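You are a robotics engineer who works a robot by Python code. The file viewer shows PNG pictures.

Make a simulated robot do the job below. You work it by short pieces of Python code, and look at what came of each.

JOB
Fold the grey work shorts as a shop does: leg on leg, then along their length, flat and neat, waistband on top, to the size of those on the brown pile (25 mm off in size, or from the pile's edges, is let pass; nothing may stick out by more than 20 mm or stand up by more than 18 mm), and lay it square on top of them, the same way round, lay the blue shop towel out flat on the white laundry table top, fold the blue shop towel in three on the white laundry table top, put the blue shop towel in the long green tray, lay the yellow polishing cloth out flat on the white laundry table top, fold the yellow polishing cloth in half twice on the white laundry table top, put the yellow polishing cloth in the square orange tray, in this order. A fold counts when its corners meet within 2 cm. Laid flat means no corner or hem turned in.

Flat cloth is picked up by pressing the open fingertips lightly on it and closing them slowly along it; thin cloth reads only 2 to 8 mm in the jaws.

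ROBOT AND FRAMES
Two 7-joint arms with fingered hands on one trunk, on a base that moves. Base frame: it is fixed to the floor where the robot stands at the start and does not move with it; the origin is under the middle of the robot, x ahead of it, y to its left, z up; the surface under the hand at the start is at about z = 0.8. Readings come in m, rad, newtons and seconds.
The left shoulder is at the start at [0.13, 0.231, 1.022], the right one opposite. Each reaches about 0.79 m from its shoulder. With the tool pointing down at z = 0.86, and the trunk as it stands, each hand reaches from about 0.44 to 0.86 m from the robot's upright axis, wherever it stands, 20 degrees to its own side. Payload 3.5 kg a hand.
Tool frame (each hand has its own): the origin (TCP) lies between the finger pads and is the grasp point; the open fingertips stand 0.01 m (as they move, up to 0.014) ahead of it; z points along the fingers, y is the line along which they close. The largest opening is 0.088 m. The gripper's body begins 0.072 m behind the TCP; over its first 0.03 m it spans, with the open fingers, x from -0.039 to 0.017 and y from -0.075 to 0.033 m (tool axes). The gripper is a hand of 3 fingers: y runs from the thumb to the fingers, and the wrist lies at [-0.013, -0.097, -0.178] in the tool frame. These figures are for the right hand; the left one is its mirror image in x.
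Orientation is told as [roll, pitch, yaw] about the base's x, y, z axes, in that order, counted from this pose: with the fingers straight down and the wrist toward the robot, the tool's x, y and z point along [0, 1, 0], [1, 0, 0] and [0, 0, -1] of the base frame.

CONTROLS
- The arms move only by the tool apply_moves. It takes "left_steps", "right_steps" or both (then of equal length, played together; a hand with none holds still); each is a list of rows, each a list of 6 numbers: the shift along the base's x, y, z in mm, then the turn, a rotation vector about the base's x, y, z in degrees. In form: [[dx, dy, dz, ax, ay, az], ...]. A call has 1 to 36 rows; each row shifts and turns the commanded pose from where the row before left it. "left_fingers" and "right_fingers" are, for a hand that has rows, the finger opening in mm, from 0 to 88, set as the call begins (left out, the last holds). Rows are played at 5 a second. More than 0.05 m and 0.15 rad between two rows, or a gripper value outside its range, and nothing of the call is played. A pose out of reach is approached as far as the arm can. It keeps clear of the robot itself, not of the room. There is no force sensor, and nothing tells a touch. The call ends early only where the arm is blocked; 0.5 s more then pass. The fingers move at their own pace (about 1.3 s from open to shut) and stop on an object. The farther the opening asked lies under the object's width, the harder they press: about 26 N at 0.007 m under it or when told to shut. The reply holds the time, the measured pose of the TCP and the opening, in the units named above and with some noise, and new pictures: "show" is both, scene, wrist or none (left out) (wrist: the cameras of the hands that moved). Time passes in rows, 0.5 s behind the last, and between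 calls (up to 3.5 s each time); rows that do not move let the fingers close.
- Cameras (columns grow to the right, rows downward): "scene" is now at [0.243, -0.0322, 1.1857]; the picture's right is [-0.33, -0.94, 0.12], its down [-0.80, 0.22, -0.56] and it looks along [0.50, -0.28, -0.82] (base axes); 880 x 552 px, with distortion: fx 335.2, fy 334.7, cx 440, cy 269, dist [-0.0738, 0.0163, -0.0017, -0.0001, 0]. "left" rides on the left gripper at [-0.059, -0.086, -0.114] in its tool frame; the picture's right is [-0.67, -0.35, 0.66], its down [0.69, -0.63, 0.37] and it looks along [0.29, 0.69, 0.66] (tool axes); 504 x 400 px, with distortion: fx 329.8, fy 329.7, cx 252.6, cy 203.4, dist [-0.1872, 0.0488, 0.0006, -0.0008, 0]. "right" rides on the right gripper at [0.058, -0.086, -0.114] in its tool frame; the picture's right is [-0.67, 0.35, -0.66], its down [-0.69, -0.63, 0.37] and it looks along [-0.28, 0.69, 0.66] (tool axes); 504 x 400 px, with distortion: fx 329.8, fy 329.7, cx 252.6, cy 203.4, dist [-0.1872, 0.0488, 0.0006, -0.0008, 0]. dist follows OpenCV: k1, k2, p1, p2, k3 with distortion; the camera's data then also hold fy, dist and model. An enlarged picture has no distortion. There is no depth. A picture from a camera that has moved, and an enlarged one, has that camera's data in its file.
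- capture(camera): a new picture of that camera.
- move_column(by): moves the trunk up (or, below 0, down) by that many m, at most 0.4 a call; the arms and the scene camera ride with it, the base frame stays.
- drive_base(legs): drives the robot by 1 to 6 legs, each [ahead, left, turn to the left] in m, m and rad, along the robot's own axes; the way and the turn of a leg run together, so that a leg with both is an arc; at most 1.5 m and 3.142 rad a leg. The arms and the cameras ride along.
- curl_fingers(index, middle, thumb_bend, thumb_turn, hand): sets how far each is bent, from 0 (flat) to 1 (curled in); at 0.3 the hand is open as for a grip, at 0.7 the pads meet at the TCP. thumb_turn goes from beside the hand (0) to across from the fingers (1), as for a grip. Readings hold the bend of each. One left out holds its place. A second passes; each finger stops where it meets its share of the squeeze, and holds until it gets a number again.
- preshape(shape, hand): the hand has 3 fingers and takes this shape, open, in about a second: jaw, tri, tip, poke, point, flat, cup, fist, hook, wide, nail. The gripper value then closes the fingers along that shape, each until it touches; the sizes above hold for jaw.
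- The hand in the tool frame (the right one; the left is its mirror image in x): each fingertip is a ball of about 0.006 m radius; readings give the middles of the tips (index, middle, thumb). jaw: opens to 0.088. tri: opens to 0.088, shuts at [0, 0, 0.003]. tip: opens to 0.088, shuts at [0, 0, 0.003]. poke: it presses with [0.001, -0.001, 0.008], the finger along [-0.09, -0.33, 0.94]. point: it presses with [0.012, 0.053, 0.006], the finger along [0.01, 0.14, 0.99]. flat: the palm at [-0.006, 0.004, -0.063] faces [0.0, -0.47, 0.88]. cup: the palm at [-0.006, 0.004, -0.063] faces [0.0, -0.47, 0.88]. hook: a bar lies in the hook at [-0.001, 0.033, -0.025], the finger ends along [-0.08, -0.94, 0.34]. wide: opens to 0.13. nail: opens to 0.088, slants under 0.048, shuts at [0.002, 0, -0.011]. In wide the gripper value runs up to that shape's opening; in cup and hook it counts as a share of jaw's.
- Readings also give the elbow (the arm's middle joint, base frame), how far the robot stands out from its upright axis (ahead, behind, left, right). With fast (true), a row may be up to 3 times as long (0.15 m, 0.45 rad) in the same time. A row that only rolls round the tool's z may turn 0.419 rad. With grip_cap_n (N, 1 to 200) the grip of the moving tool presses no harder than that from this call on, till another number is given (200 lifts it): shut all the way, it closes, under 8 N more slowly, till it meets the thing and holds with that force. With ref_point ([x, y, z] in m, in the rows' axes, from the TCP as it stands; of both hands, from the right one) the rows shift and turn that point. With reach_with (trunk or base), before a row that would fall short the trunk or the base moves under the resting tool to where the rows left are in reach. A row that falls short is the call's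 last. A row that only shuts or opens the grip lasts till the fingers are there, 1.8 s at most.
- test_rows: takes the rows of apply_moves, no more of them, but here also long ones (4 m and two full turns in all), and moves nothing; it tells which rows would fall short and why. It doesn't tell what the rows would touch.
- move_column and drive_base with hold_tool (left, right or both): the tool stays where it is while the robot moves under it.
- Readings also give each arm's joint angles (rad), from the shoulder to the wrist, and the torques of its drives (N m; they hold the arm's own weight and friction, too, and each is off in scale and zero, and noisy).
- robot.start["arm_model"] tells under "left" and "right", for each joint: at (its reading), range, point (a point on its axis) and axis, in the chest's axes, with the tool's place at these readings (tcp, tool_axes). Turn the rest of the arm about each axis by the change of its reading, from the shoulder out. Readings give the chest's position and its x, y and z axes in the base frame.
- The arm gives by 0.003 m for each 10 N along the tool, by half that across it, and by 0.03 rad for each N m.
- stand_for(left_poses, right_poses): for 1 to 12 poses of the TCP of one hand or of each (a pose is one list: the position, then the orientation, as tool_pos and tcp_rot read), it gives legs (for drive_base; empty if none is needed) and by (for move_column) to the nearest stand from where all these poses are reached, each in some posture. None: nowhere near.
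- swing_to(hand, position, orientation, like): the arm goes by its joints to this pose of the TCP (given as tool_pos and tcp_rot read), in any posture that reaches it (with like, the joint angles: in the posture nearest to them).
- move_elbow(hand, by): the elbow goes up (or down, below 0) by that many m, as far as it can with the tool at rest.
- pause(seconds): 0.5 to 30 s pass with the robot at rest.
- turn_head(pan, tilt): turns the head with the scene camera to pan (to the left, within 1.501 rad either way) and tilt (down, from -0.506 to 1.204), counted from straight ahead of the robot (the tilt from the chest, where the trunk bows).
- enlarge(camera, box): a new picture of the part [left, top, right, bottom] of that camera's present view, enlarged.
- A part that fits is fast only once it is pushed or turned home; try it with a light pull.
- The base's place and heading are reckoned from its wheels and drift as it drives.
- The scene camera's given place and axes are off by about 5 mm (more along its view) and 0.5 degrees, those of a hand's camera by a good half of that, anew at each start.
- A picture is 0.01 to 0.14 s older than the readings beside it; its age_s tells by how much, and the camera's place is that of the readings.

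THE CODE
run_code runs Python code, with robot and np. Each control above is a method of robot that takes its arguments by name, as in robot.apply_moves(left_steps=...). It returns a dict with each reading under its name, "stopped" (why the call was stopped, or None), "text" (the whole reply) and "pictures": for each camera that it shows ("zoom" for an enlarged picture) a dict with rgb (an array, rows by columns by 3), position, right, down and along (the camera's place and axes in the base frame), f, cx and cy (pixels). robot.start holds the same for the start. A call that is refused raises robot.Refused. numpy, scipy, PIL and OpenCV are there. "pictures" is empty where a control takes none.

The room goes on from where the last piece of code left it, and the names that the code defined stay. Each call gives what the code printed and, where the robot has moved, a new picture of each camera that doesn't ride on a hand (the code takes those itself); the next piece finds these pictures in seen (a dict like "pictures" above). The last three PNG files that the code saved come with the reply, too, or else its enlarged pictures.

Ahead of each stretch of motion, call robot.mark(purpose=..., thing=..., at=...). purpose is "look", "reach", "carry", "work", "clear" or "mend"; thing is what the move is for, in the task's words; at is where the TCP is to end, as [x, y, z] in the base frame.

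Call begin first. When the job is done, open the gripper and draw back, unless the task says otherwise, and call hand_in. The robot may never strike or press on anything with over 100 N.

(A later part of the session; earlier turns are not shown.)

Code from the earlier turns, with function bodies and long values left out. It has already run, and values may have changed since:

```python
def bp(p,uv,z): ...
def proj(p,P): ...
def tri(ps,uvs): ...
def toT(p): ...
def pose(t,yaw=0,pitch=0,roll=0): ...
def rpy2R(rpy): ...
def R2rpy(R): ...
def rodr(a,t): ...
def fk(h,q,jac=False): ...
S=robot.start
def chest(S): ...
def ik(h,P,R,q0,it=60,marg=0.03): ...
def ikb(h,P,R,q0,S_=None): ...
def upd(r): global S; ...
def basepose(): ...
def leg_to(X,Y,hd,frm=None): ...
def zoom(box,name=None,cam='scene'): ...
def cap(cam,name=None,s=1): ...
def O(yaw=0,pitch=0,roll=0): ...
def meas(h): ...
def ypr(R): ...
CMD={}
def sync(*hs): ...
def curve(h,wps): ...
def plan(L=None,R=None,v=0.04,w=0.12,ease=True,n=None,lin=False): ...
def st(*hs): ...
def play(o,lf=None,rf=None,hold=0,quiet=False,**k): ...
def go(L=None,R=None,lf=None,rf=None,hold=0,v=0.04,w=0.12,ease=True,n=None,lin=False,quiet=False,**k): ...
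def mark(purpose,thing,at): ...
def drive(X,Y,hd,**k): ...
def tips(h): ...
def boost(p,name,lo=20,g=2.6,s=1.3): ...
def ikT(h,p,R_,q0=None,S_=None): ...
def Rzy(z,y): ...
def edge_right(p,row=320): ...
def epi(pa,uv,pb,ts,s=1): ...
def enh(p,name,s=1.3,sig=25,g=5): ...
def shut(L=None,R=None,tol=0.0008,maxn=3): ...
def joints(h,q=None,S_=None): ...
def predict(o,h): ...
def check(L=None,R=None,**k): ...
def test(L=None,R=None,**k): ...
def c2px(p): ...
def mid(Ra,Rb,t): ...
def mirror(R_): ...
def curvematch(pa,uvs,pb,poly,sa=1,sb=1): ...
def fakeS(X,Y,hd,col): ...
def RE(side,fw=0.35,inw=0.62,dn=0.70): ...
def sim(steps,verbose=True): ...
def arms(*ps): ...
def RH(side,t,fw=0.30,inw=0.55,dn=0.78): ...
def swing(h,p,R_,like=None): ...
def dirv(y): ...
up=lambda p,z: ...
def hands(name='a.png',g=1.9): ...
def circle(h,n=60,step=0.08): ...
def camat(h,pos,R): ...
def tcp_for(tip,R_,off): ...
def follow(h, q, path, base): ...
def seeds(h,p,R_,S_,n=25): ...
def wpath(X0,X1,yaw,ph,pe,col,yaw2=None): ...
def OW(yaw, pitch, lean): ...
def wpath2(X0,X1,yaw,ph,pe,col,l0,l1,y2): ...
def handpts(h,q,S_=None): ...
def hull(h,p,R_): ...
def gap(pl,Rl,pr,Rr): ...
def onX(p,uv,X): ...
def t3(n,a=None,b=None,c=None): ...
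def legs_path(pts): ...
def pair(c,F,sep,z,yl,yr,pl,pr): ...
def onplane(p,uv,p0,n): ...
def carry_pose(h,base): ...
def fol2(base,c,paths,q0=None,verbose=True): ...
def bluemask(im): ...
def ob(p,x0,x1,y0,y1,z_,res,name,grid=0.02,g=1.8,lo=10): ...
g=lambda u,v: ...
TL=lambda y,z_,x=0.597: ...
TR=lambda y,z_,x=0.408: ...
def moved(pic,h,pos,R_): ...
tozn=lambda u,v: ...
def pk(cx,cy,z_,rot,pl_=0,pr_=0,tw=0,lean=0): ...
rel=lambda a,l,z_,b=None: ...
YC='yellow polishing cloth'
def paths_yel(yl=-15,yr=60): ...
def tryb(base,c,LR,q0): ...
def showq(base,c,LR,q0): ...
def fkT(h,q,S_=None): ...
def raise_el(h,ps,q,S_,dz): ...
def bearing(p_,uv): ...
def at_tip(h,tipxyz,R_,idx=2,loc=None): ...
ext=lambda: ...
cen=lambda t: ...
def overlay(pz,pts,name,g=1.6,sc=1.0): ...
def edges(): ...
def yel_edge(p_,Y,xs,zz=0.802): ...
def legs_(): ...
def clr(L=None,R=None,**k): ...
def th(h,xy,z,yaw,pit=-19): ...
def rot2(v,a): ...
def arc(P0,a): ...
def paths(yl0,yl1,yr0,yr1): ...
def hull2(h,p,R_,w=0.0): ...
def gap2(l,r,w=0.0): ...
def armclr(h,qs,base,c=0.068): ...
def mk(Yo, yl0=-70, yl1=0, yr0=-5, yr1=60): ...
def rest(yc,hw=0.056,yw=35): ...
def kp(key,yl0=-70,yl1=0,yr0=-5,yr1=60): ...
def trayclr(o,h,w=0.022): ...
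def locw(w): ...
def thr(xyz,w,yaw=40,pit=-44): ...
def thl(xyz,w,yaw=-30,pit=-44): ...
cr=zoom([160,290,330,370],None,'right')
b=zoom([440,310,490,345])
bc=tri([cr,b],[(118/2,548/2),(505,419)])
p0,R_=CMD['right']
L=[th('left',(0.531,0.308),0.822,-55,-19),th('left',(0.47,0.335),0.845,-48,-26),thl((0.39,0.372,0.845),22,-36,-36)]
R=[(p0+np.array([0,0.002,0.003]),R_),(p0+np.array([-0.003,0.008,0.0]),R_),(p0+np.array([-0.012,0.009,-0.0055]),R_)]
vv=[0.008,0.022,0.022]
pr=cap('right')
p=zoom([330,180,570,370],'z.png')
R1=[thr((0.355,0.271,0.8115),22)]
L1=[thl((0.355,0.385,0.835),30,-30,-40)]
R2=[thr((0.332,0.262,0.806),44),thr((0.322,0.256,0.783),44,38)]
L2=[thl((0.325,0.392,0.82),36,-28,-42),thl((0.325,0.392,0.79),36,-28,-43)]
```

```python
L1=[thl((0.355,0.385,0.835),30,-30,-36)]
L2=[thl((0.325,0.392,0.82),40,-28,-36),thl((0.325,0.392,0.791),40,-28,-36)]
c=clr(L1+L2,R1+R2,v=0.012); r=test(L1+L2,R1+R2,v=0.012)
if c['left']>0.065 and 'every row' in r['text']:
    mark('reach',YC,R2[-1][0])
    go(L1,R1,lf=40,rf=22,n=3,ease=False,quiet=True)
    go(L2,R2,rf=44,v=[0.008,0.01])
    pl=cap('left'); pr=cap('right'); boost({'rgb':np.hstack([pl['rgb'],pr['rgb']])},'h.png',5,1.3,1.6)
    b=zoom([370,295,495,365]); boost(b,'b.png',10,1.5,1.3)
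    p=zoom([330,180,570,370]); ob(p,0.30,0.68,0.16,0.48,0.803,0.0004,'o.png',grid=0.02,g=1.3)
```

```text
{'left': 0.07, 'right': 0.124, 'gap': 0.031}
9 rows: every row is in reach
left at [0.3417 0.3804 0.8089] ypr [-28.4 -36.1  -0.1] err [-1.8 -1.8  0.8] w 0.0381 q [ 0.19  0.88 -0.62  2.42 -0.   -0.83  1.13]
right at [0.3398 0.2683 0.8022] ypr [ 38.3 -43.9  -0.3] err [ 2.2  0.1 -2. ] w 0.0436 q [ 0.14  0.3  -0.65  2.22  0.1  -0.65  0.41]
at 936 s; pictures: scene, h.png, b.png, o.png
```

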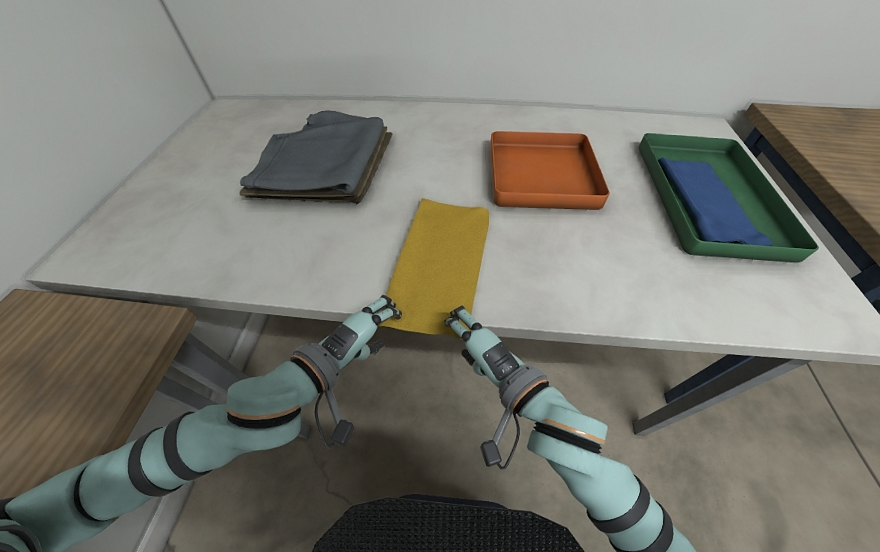

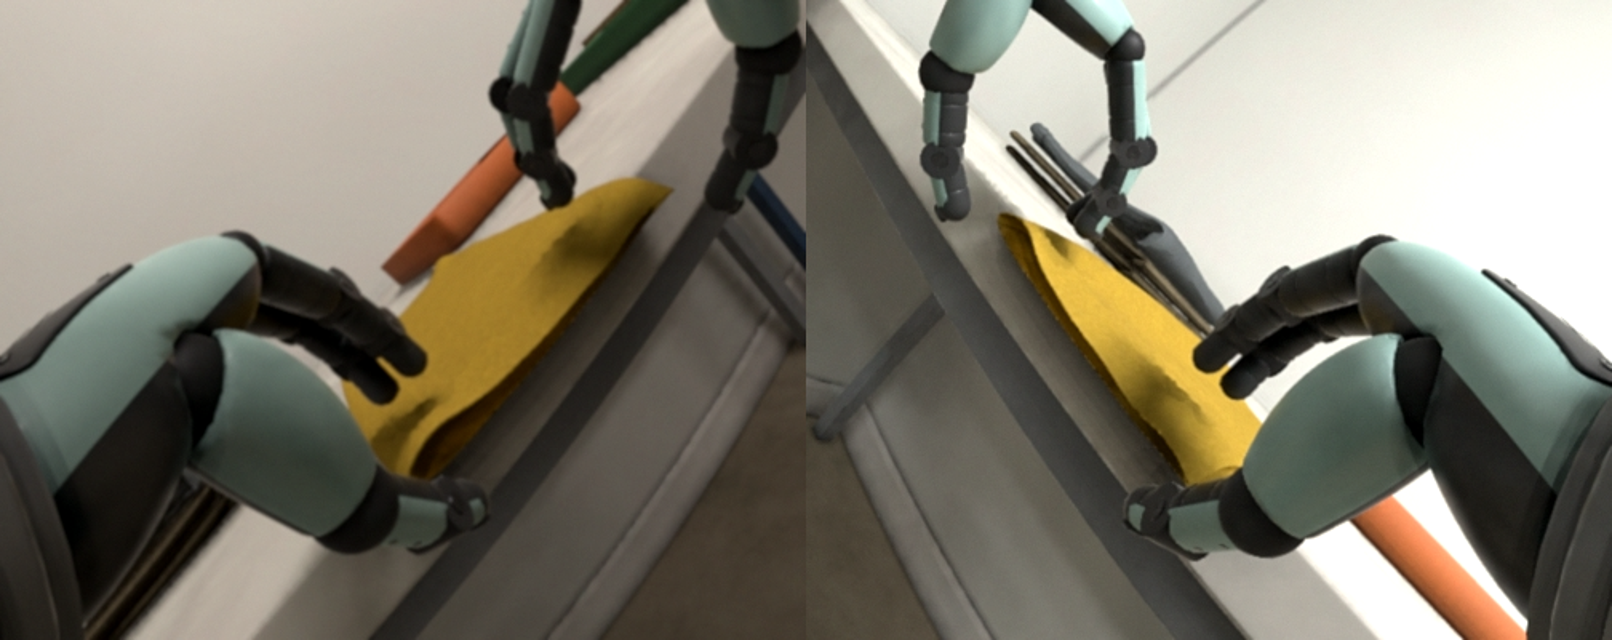

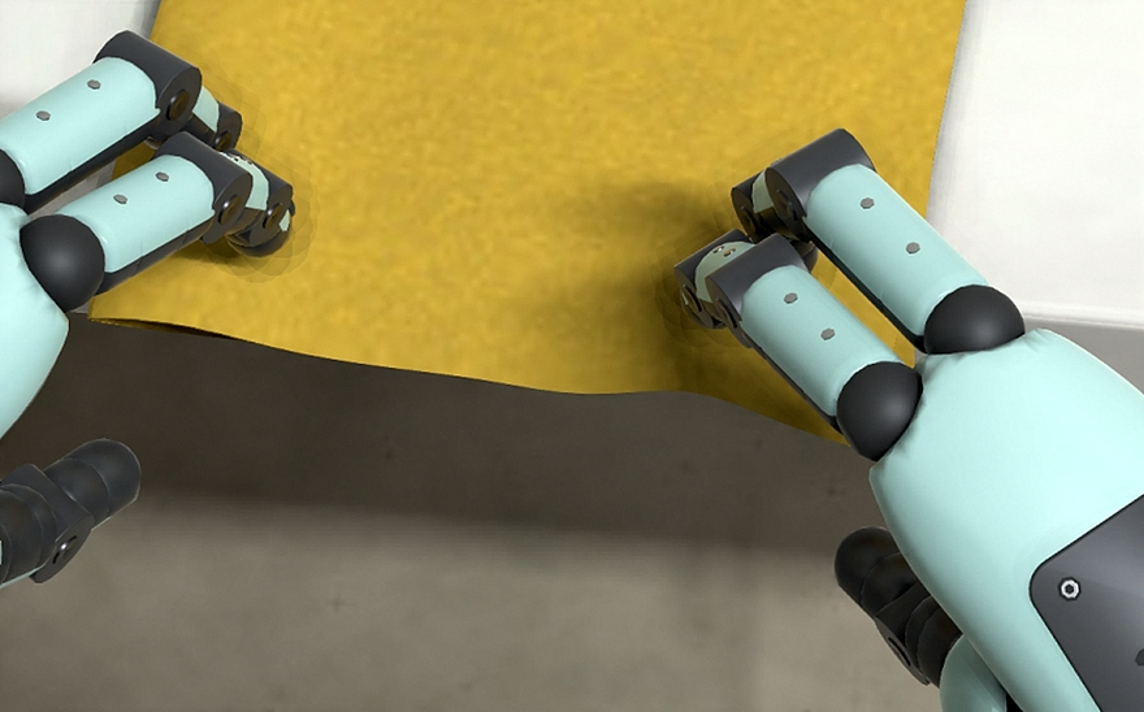

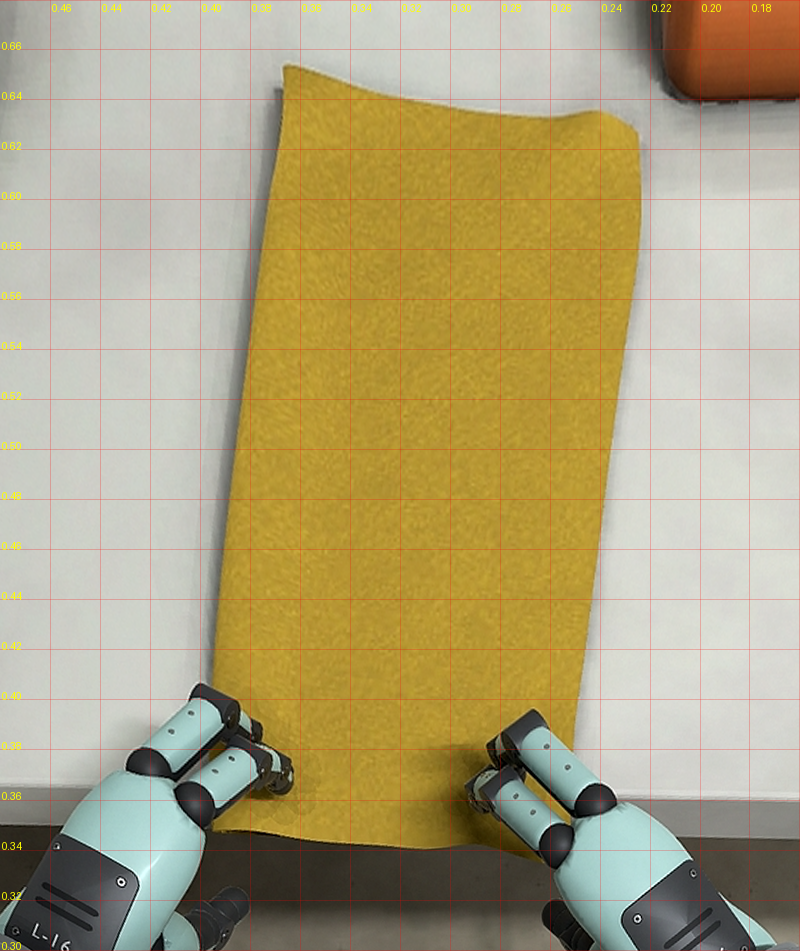

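```python
cl=zoom([365,95,445,160],None,'left'); boost(cl,'a.png',5,2.6,1.7)
cr=zoom([190,245,280,320],None,'right'); boost(cr,'c.png',5,2.0,1.7)
c2=zoom([100,110,180,180],None,'right'); c3=zoom([235,250,315,320],None,'left'); boost({'rgb':np.hstack([c2['rgb'],c3['rgb']])},'h.png',5,1.8,1.4)
```

```text
at 936 s; pictures: a.png, c.png, h.png
```

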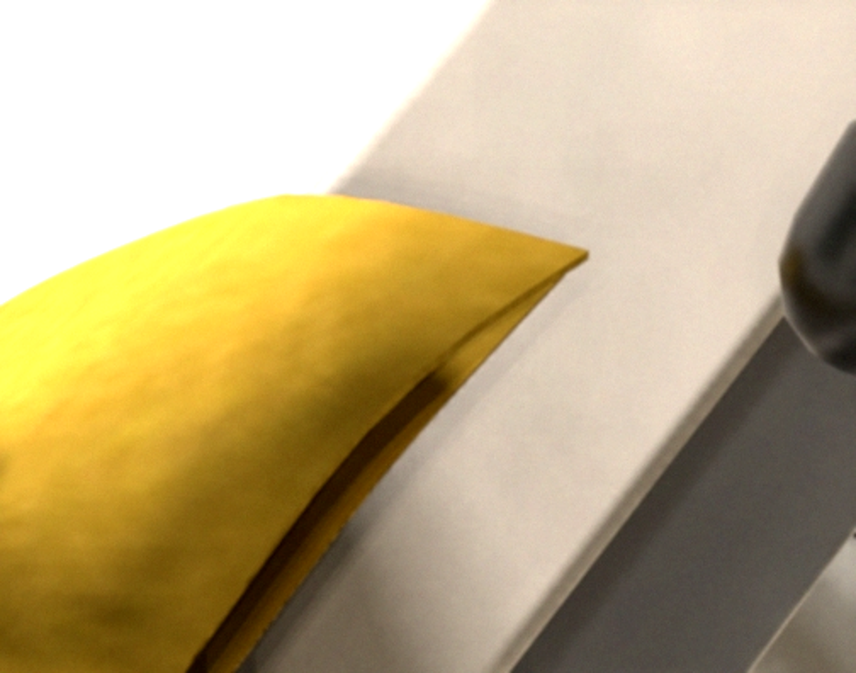

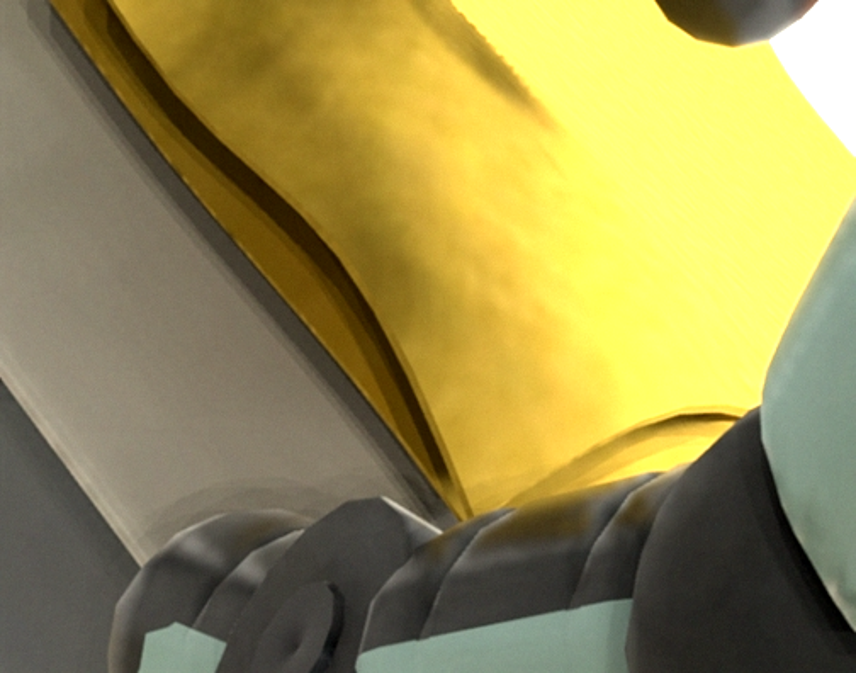

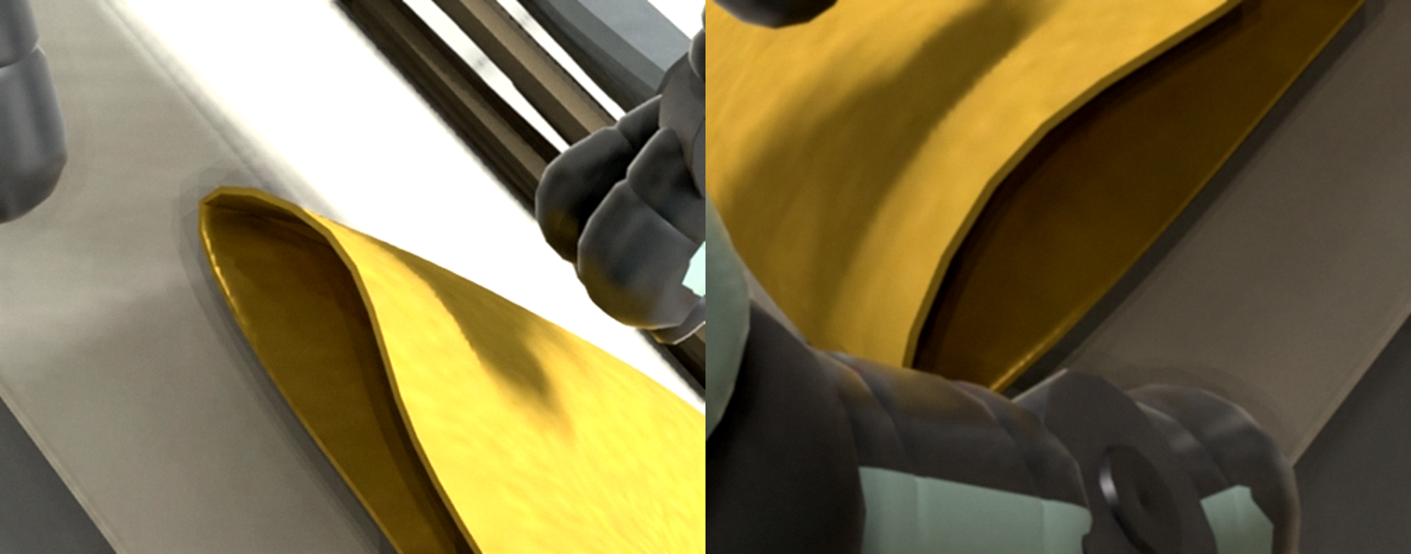

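```python
oc=tri([cl,cr],[(588/1.7,254/1.7),(478/1.7,535/1.7)]); print('open',oc)
cc=tri([c2,b],[(205/1.4,198/1.4),(88/1.3,318/1.3)]); print('closed',cc)
curvematch(cr,[(60,15),(180,180),(300,325),(420,470)],cl,[(575,268),(500,345),(440,410),(380,480),(310,570),(240,672)],1.7,1.7)
curvematch(c2,[(240,325),(300,415),(395,552)],c3,[(995-706,388),(1100-706,295),(1200-706,190),(1300-706,70),(1365-706,0)],1.4,1.4)
print('edge',bp(b,(930/1.3,312/1.3),0.80),bp(b,(1100/1.3,322/1.3),0.80))
print(tips('left'),tips('right'))
```

```text
open (array([0.3448, 0.2562, 0.7867]), [0.7040785814992769, 0.7951734508903172])
closed (array([0.3529, 0.3968, 0.7937]), [7.8856040569318795, 3.95047086501376])
(60, 15) [0.3425 0.2948 0.7881] err 14.4 [242. 669.]
(180, 180) [0.3548 0.2866 0.7839] err 0.9 [242. 669.]
(300, 325) [0.3578 0.2754 0.7832] err 0.1 [315. 563.]
(420, 470) [0.3556 0.2634 0.7838] err 0.1 [434. 417.]
(240, 325) [0.3543 0.3838 0.7891] err 3.4 [394. 295.]
(300, 415) [0.3573 0.375  0.7873] err 0.0 [481. 203.]
(395, 552) [0.3611 0.3606 0.7852] err 0.1 [607.  56.]
edge [0.3622 0.2492 0.8   ] [0.3627 0.2198 0.8   ]
[[0.36   0.3645 0.8214]
 [0.3659 0.3771 0.8218]
 [0.3245 0.3888 0.7914]] [[0.3538 0.2856 0.8202]
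 [0.3628 0.2751 0.8199]
 [0.3243 0.2563 0.7811]]
at 936 s; pictures: none, as the robot has not moved
```

```python
R=[thr((0.335,0.253,0.773),52,38),thr((0.3555,0.2525,0.7735),52,38),thr((0.3560,0.2555,0.789),52,38)]
L=[thl((0.336,0.396,0.779),56,-28,-36),thl((0.3590,0.3965,0.779),56,-28,-36),thl((0.3595,0.3935,0.792),56,-28,-36)]
vv=[0.005,0.007,0.004]
c=clr(L,R,v=vv); r=test(L,R,v=vv)
if c['left']>0.06 and 'every row' in r['text']:
    mark('reach',YC,R[-1][0])
    go(L,R,lf=56,rf=52,v=vv,lin=True)
    print(tips('left')[2],tips('right')[2])
    cl=zoom([330,80,460,185],None,'left'); c2=zoom([70,90,200,195],None,'right'); boost({'rgb':np.hstack([c2['rgb'],cl['rgb']])},'h.png',5,1.8,1.5)
    cr=zoom([150,240,310,368],None,'right'); c3=zoom([200,240,360,368],None,'left'); boost({'rgb':np.hstack([c3['rgb'],cr['rgb']])},'g.png',5,1.8,1.5)
```

```text
{'left': 0.07, 'right': 0.106, 'gap': 0.042}
12 rows: every row is in reach
left at [0.3828 0.381  0.8138] ypr [-27.7 -36.   -0.1] err [-0.9  0.4  0. ] w 0.0568 q [ 0.32  0.89 -0.63  2.33  0.09 -0.84  1.15]
right at [0.3739 0.269  0.8118] ypr [ 38.2 -43.8  -0.2] err [ 0.  -0.4 -1.2] w 0.0496 q [ 0.25  0.31 -0.62  2.15  0.18 -0.68  0.43]
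[0.3594 0.3944 0.7903] [0.3563 0.2558 0.7883]
at 938 s; pictures: scene, h.png, g.png
```

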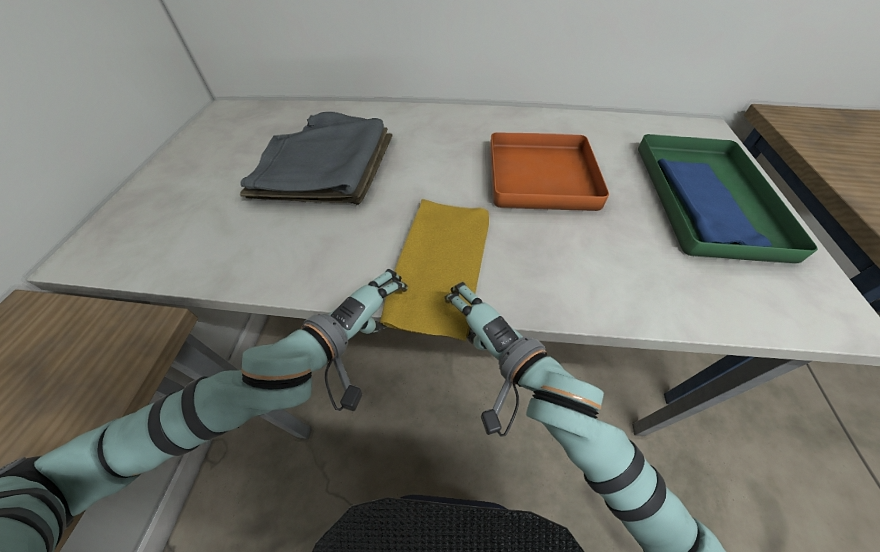

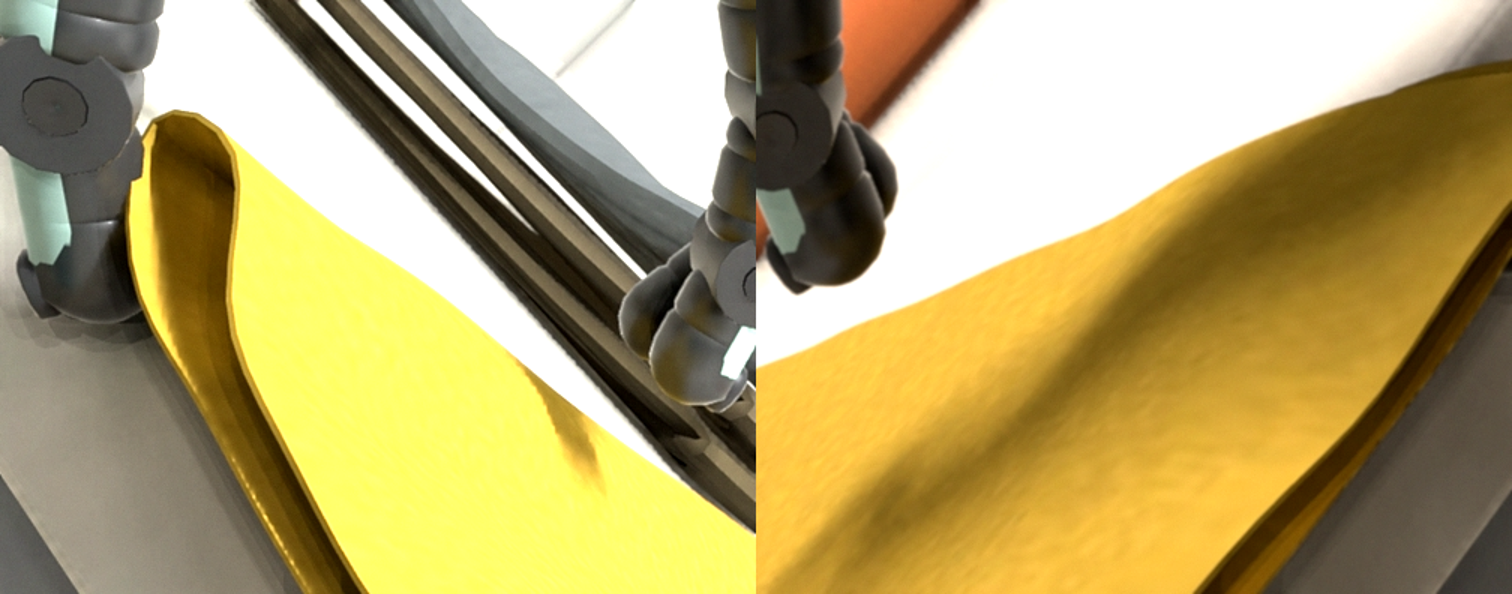

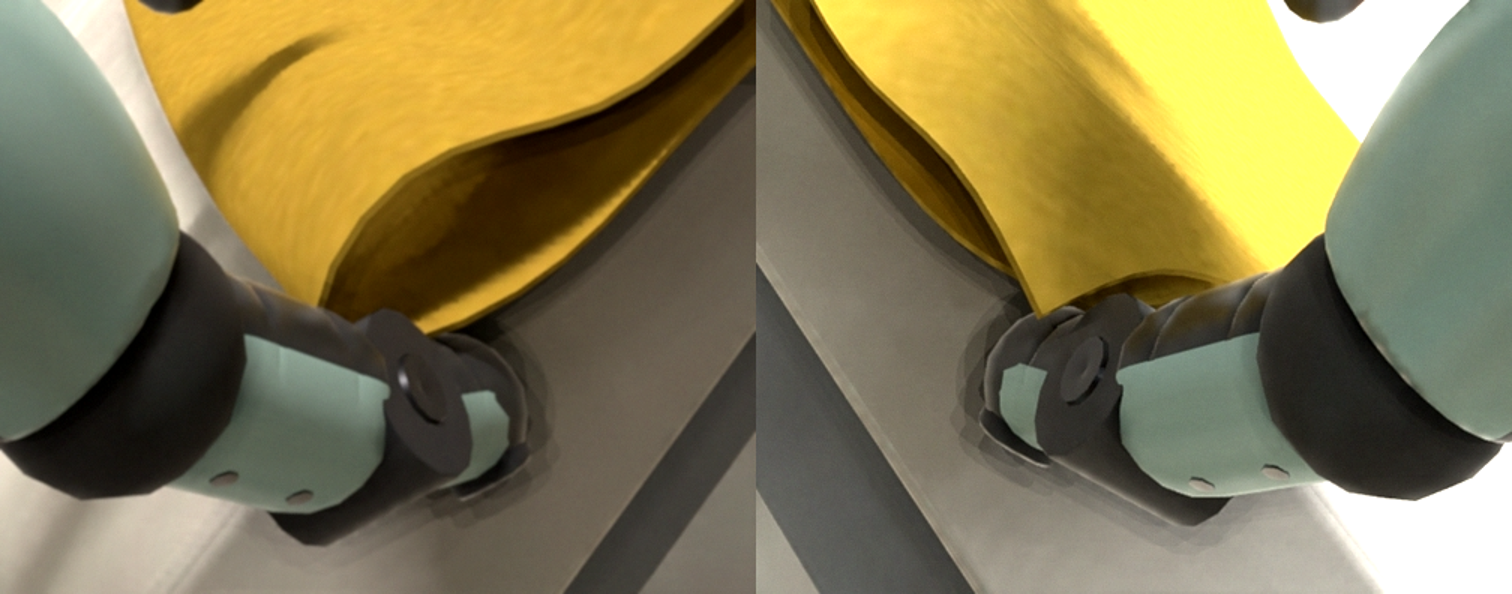

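```python
pl=cap('left'); u=proj(pl,tips('right')[2]); print(u)
cl=zoom([min(u[0]-45,420),u[1]-40,min(u[0]+39,504),u[1]+28],None,'left'); boost(cl,'a.png',5,2.8,1.6)
cr=zoom([185,280,255,335],None,'right'); boost(cr,'c.png',5,2.3,1.6)
```

```text
[469.2659 109.989 ]
at 938 s; pictures: a.png, c.png
```

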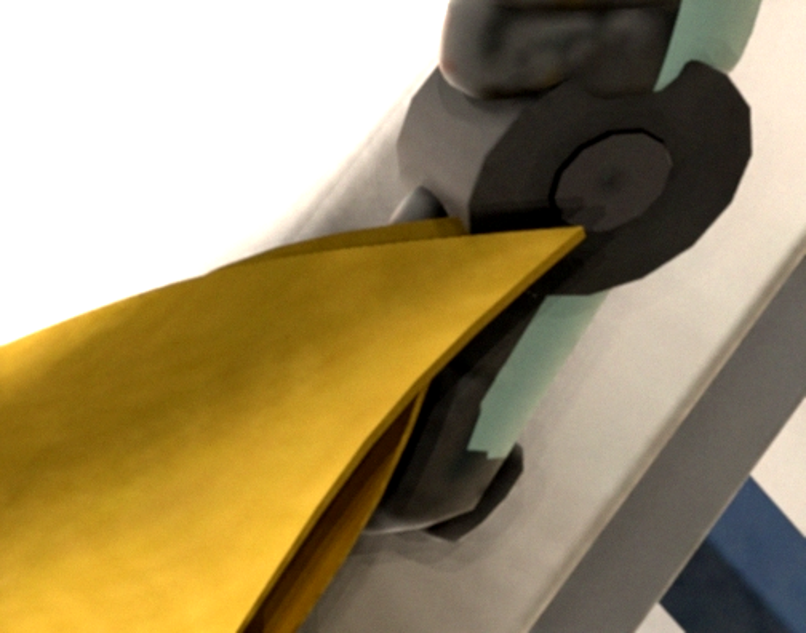

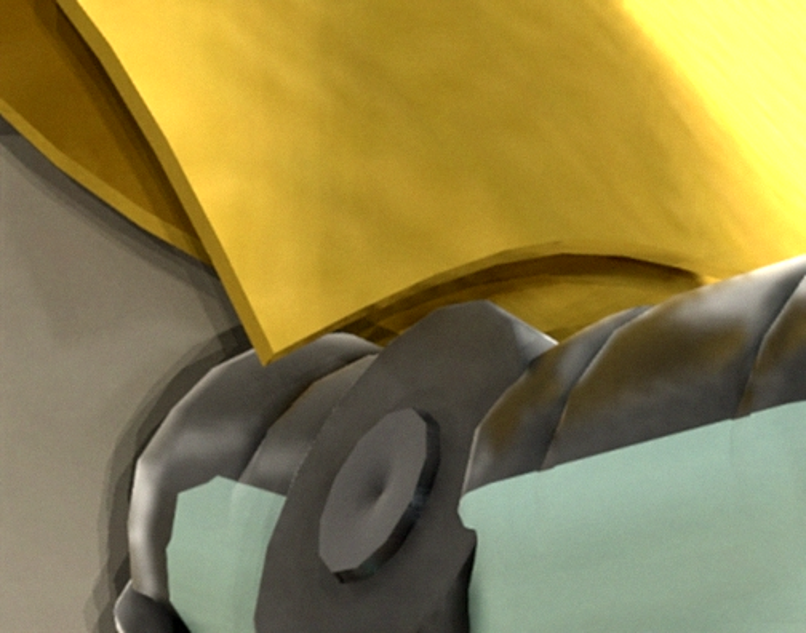

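```python
R=[thr((0.3550,0.2565,0.800),52,38),thr((0.3565,0.2655,0.8045),52,36)]
L=[thl((0.3585,0.3915,0.8015),56,-28,-36),thl((0.3600,0.3845,0.805),56,-28,-36)]
mark('reach',YC,thr((0.358,0.266,0.808),0,36)[0])
go(L,R,v=0.004,lin=True,quiet=True)
print(tips('left')[2],tips('right')[2])
pl=cap('left'); pr=cap('right'); u=proj(pl,tips('right')[2]); w=proj(pr,tips('left')[2])
cl=zoom([min(u[0]-70,384),max(0,u[1]-55),min(u[0]+50,504),max(0,u[1]-55)+95],None,'left'); c2=zoom([max(0,w[0]-50),max(0,w[1]-55),max(0,w[0]-50)+120,max(0,w[1]-55)+95],None,'right'); boost({'rgb':np.hstack([c2['rgb'],cl['rgb']])},'h.png',5,1.8,1.5)
cr=zoom([150,240,310,368],None,'right'); c3=zoom([200,240,360,368],None,'left'); boost({'rgb':np.hstack([c3['rgb'],cr['rgb']])},'g.png',5,1.8,1.5)
```

```text
[0.3591 0.384  0.8042] [0.3567 0.2653 0.8046]
at 940 s; pictures: scene, h.png, g.png
```

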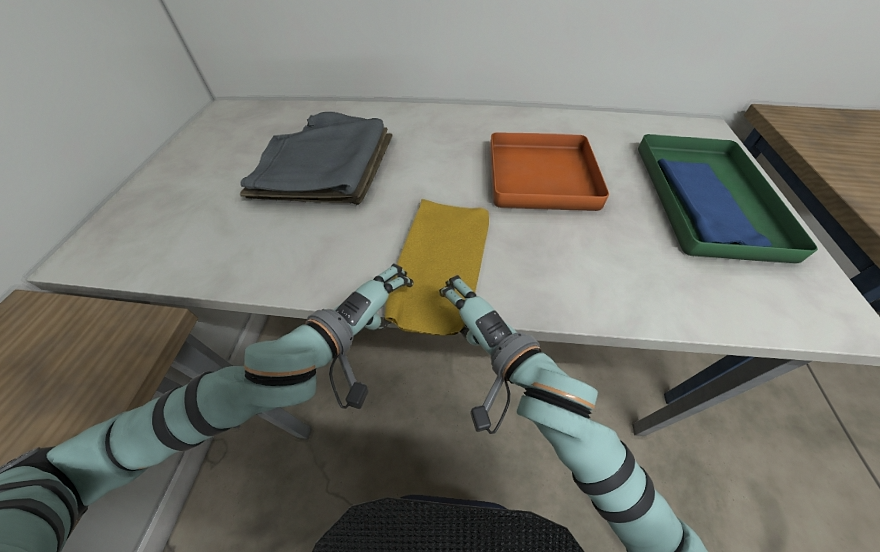

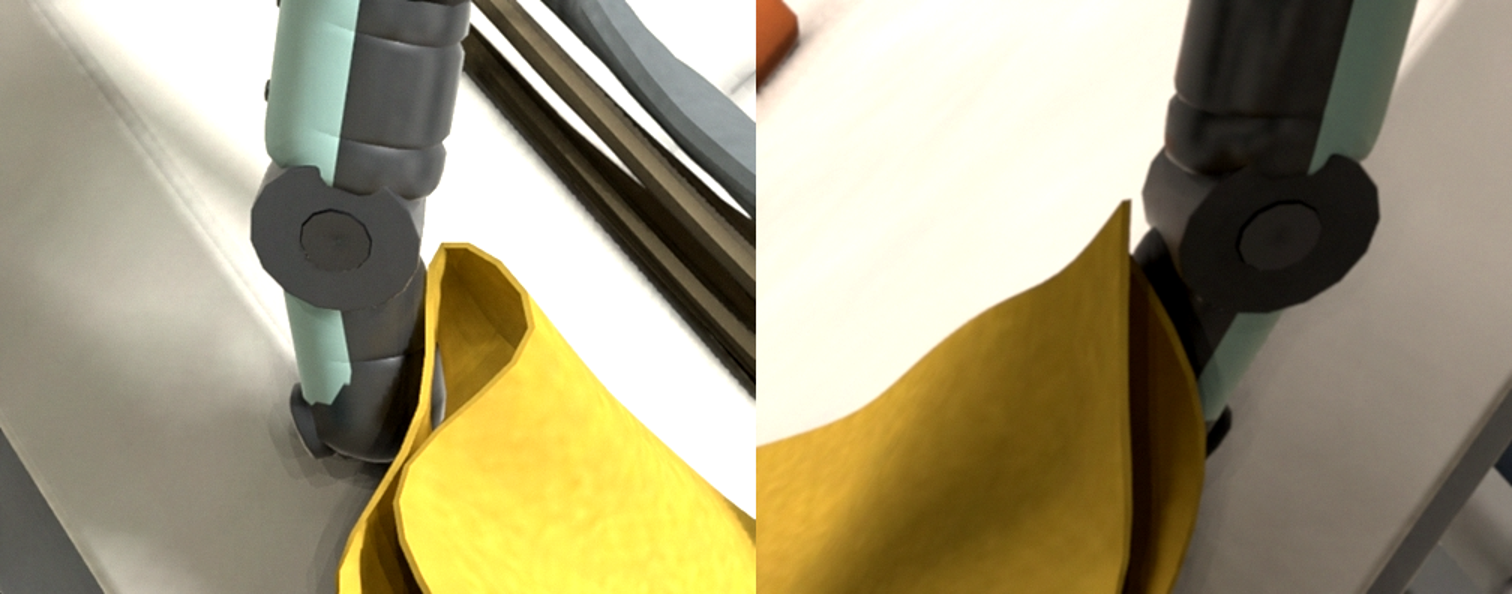

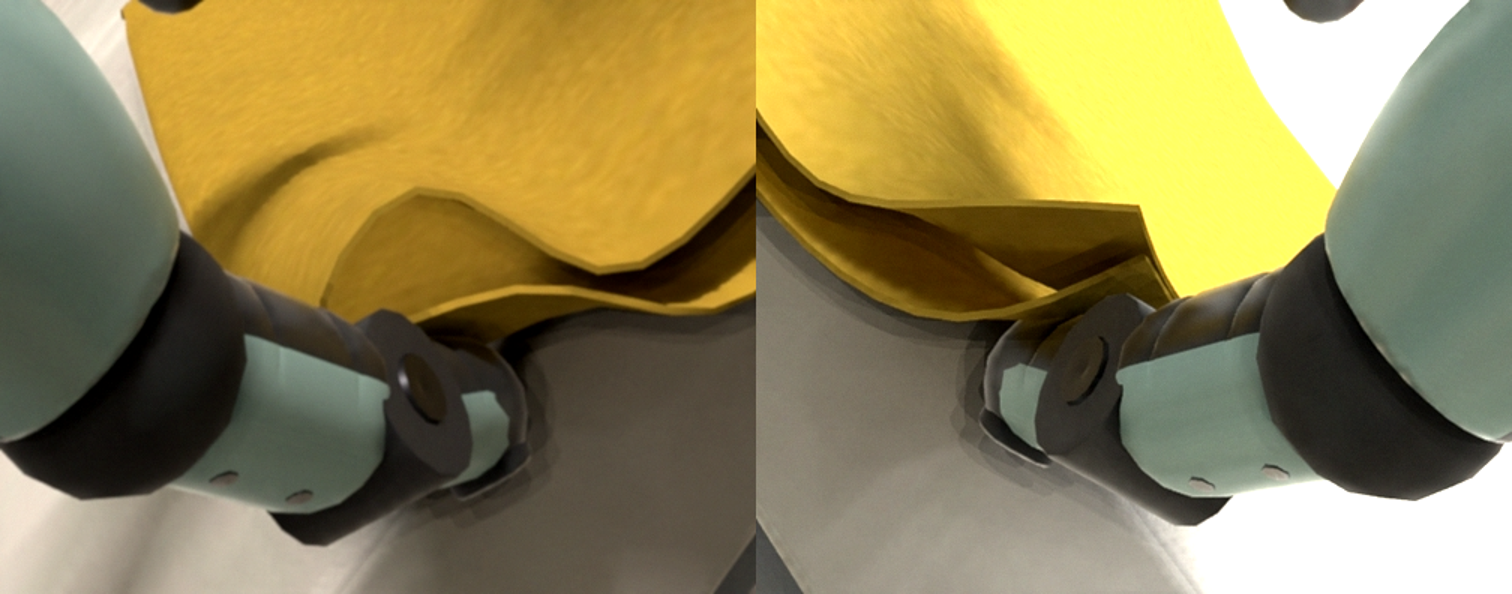

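```python
mark('reach',YC,thr((0.358,0.266,0.808),0,36)[0])
go([thl((0.3600,0.3845,0.807),28,-28,-36)],[thr((0.3565,0.2655,0.8065),26,36)],lf=28,rf=26,n=3,ease=False,grip_cap_n=14,quiet=True)
print(tips('left')[2],tips('right')[2],S['left_width'],S['right_width'])
go([thl((0.3605,0.384,0.809),0,-28,-36)],[thr((0.3575,0.266,0.8085),0,36)],lf=0,rf=0,n=3,ease=False,hold=3)
print(tips('left'),tips('right'))
pl=cap('left'); pr=cap('right'); u=proj(pl,tips('right')[2]); w=proj(pr,tips('left')[2])
cl=zoom([min(u[0]-70,384),max(0,u[1]-55),min(u[0]+50,504),max(0,u[1]-55)+95],None,'left'); c2=zoom([max(0,w[0]-50),max(0,w[1]-55),max(0,w[0]-50)+120,max(0,w[1]-55)+95],None,'right'); boost({'rgb':np.hstack([c2['rgb'],cl['rgb']])},'h.png',5,1.8,1.5)
cr=zoom([150,210,310,338],None,'right'); c3=zoom([200,210,360,338],None,'left'); boost({'rgb':np.hstack([c3['rgb'],cr['rgb']])},'g.png',5,1.8,1.5)
p=zoom([330,180,570,370]); ob(p,0.30,0.68,0.16,0.48,0.803,0.0004,'o.png',grid=0.02,g=1.3)
```

```text
[0.3602 0.3821 0.8078] [0.3573 0.2665 0.8049] 0.0273 0.0294
left at [0.3626 0.3815 0.8154] ypr [-27.7 -36.   -0.1] err [-1.4 -0.7 -0.1] w 0.0 q [ 0.26  0.89 -0.62  2.39  0.06 -0.85  1.14]
right at [0.3596 0.2694 0.8151] ypr [ 36.3 -43.8  -0.2] err [-0.2  1.7 -0.4] w 0.0 q [ 0.19  0.27 -0.62  2.2   0.12 -0.71  0.44]
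[[0.363  0.3746 0.8139]
 [0.371  0.388  0.8133]
 [0.3587 0.3841 0.8073]] [[0.3599 0.2757 0.814 ]
 [0.3683 0.2652 0.8129]
 [0.3563 0.2663 0.8066]]
at 943 s; pictures: scene, h.png, g.png, o.png
```

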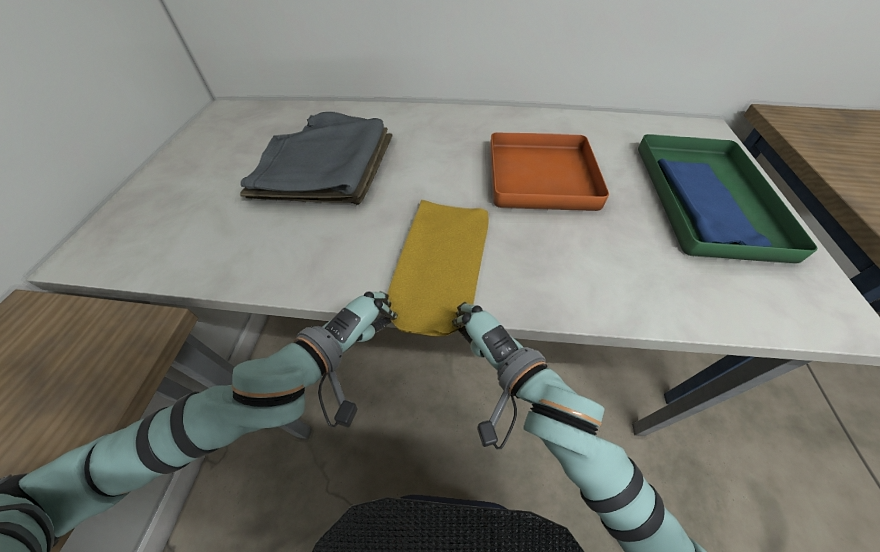

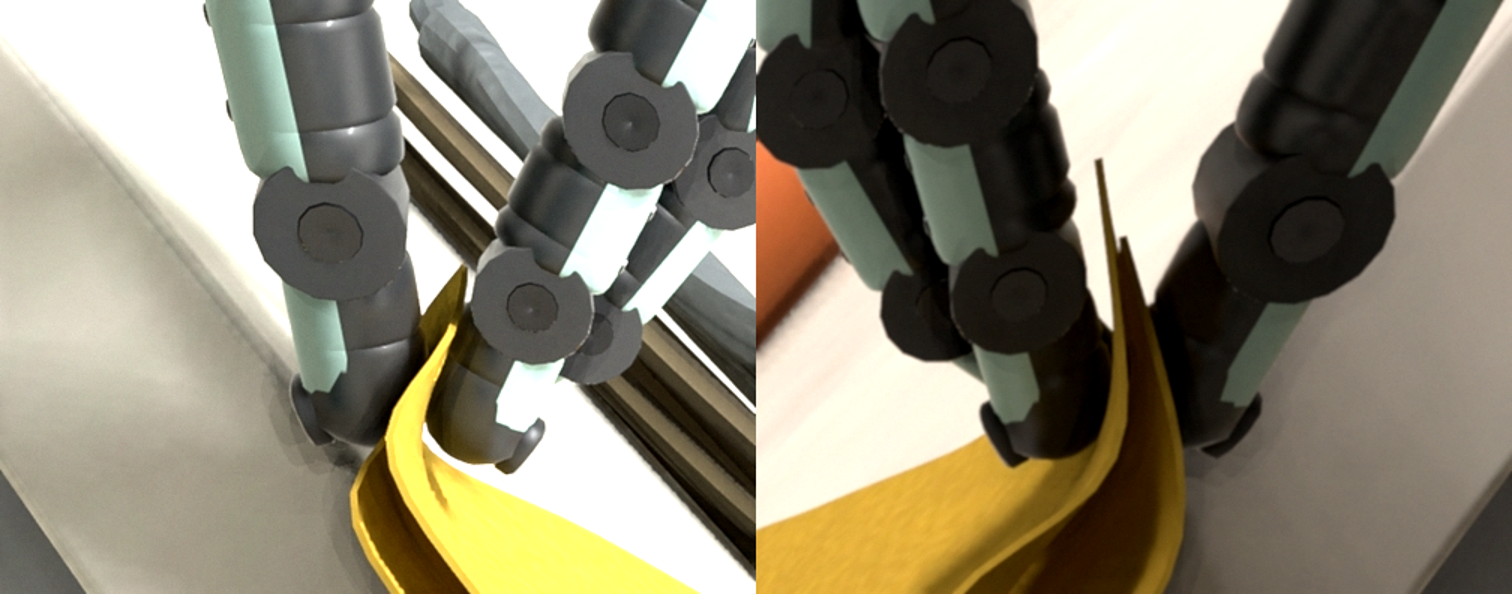

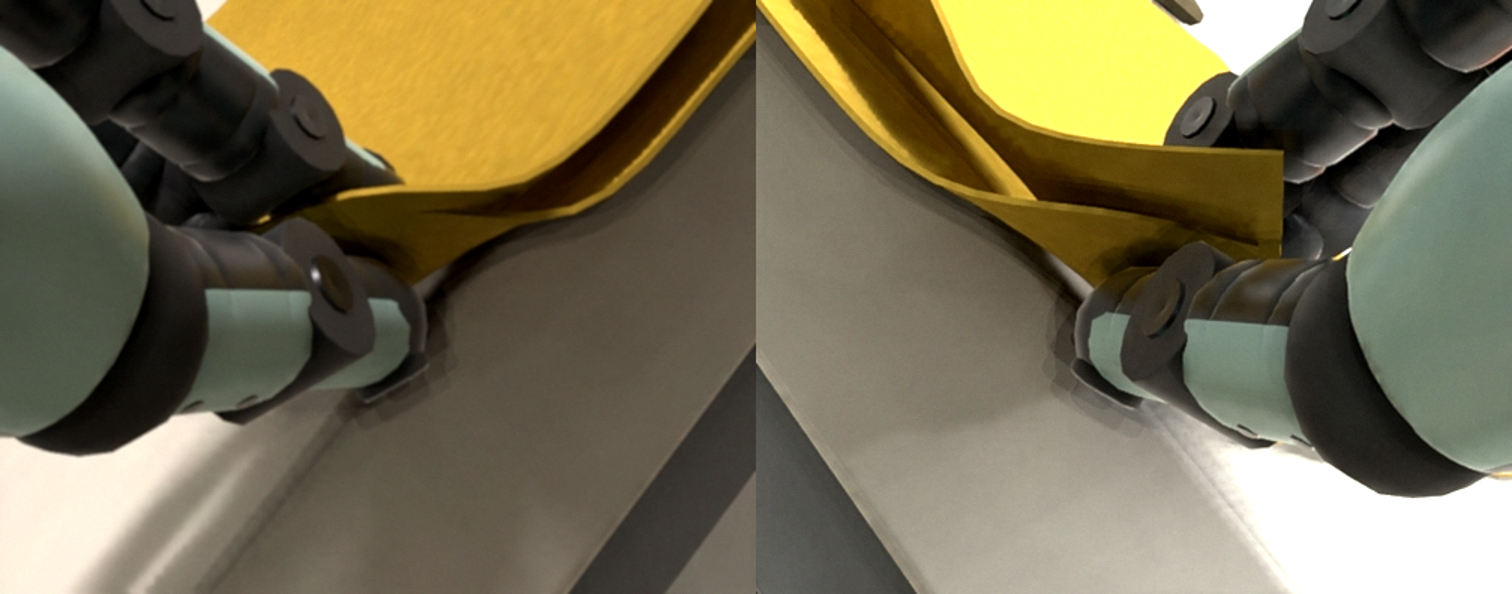

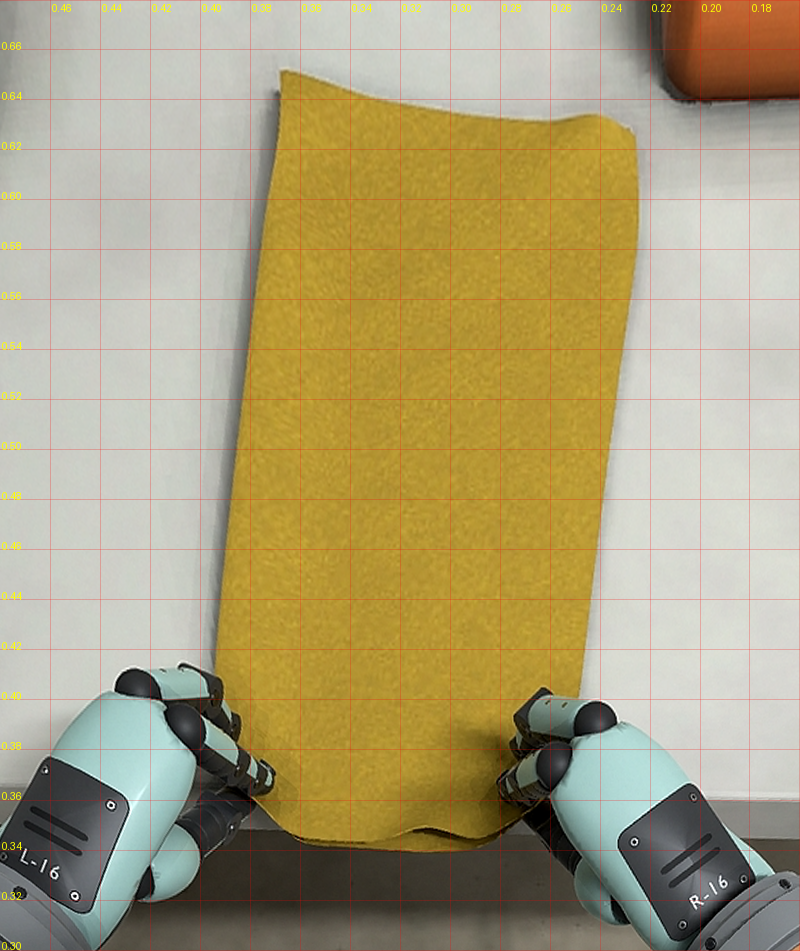

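```python
RL0=O(-32,-39,0); RR0=O(34,-42,0)
def pose2(X,z,phi,yc,hw=0.0585,ang=-4):
    Ry=rodr([0,1,0],np.radians(phi)); c=np.array([X,yc,z]); v=np.array([-np.sin(np.radians(ang)),np.cos(np.radians(ang)),0])*hw
    Rl,Rr=Ry@RL0,Ry@RR0; lo=np.array([0,0,0.003])
    return (c+v-Rl@lo,Rl),(c-v-Rr@lo,Rr)
W=[pose2(0.358,0.86,8,0.3255,ang=-2),pose2(0.368,0.91,17,0.324,ang=-3),pose2(0.41,0.922,26,0.32),pose2(0.47,0.915,36,0.314),pose2(0.52,0.885,45,0.309),pose2(0.55,0.85,51,0.306),pose2(0.565,0.82,55,0.305)]
L=[w[0] for w in W];R=[w[1] for w in W]
print(np.linalg.norm(tips('left').mean(0)-tips('right').mean(0)), CMD['left'][0],CMD['right'][0])
check(L,R,v=0.015); clr(L,R,v=0.015); o=plan(L,R,v=0.015)
print([gap2(l,r,0.02) for l,r in zip(L,R)],trayclr(o,'right',0.03))
```

```text
0.11319105452616225 [0.3639 0.3822 0.8155] [0.3599 0.2677 0.8155]
left model ok True min elbow [0.073 0.702 0.867] min wrist z 0.886 q_end [ 1.19  0.53 -0.5   1.01  1.65 -1.49  0.59]
right model ok True min elbow [ 0.039 -0.022  0.782] min wrist z 0.868 q_end [ 1.14  0.06  0.04  1.03  1.1  -1.69  0.58]
24 rows: every row is in reach
{'left': 0.071, 'right': 0.129, 'gap': 0.043}
[0.075, 0.075, 0.075, 0.075, 0.075, 0.075, 0.075] 0.016
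at 943 s; pictures: scene
```

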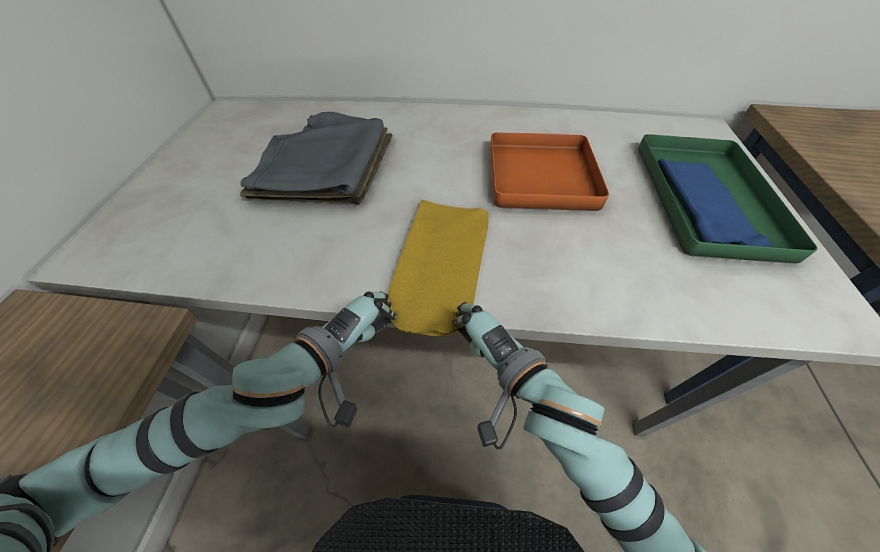

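```python
mark('work',YC,R[-1][0])
go(L[:3],R[:3],v=0.014)
pl=cap('left'); pr=cap('right'); boost({'rgb':np.hstack([pl['rgb'],pr['rgb']])},'h.png',5,1.3,1.6)
p=zoom([330,180,570,370],'z.png')
```

```text
left at [0.4131 0.3788 0.9261] ypr [-25.6 -16.2 -13.9] err [-0.5 -0.6  1.3] w 0.0 q [ 0.8   1.05 -0.46  2.28  1.26 -1.26  1.14]
right at [0.4056 0.2614 0.9239] ypr [ 26.2 -19.4  15.1] err [ 0.2  0.9 -0.8] w 0.0 q [ 0.76  0.24 -0.37  2.21  0.99 -1.82  1.07]
at 946 s; pictures: scene, h.png, z.png
```

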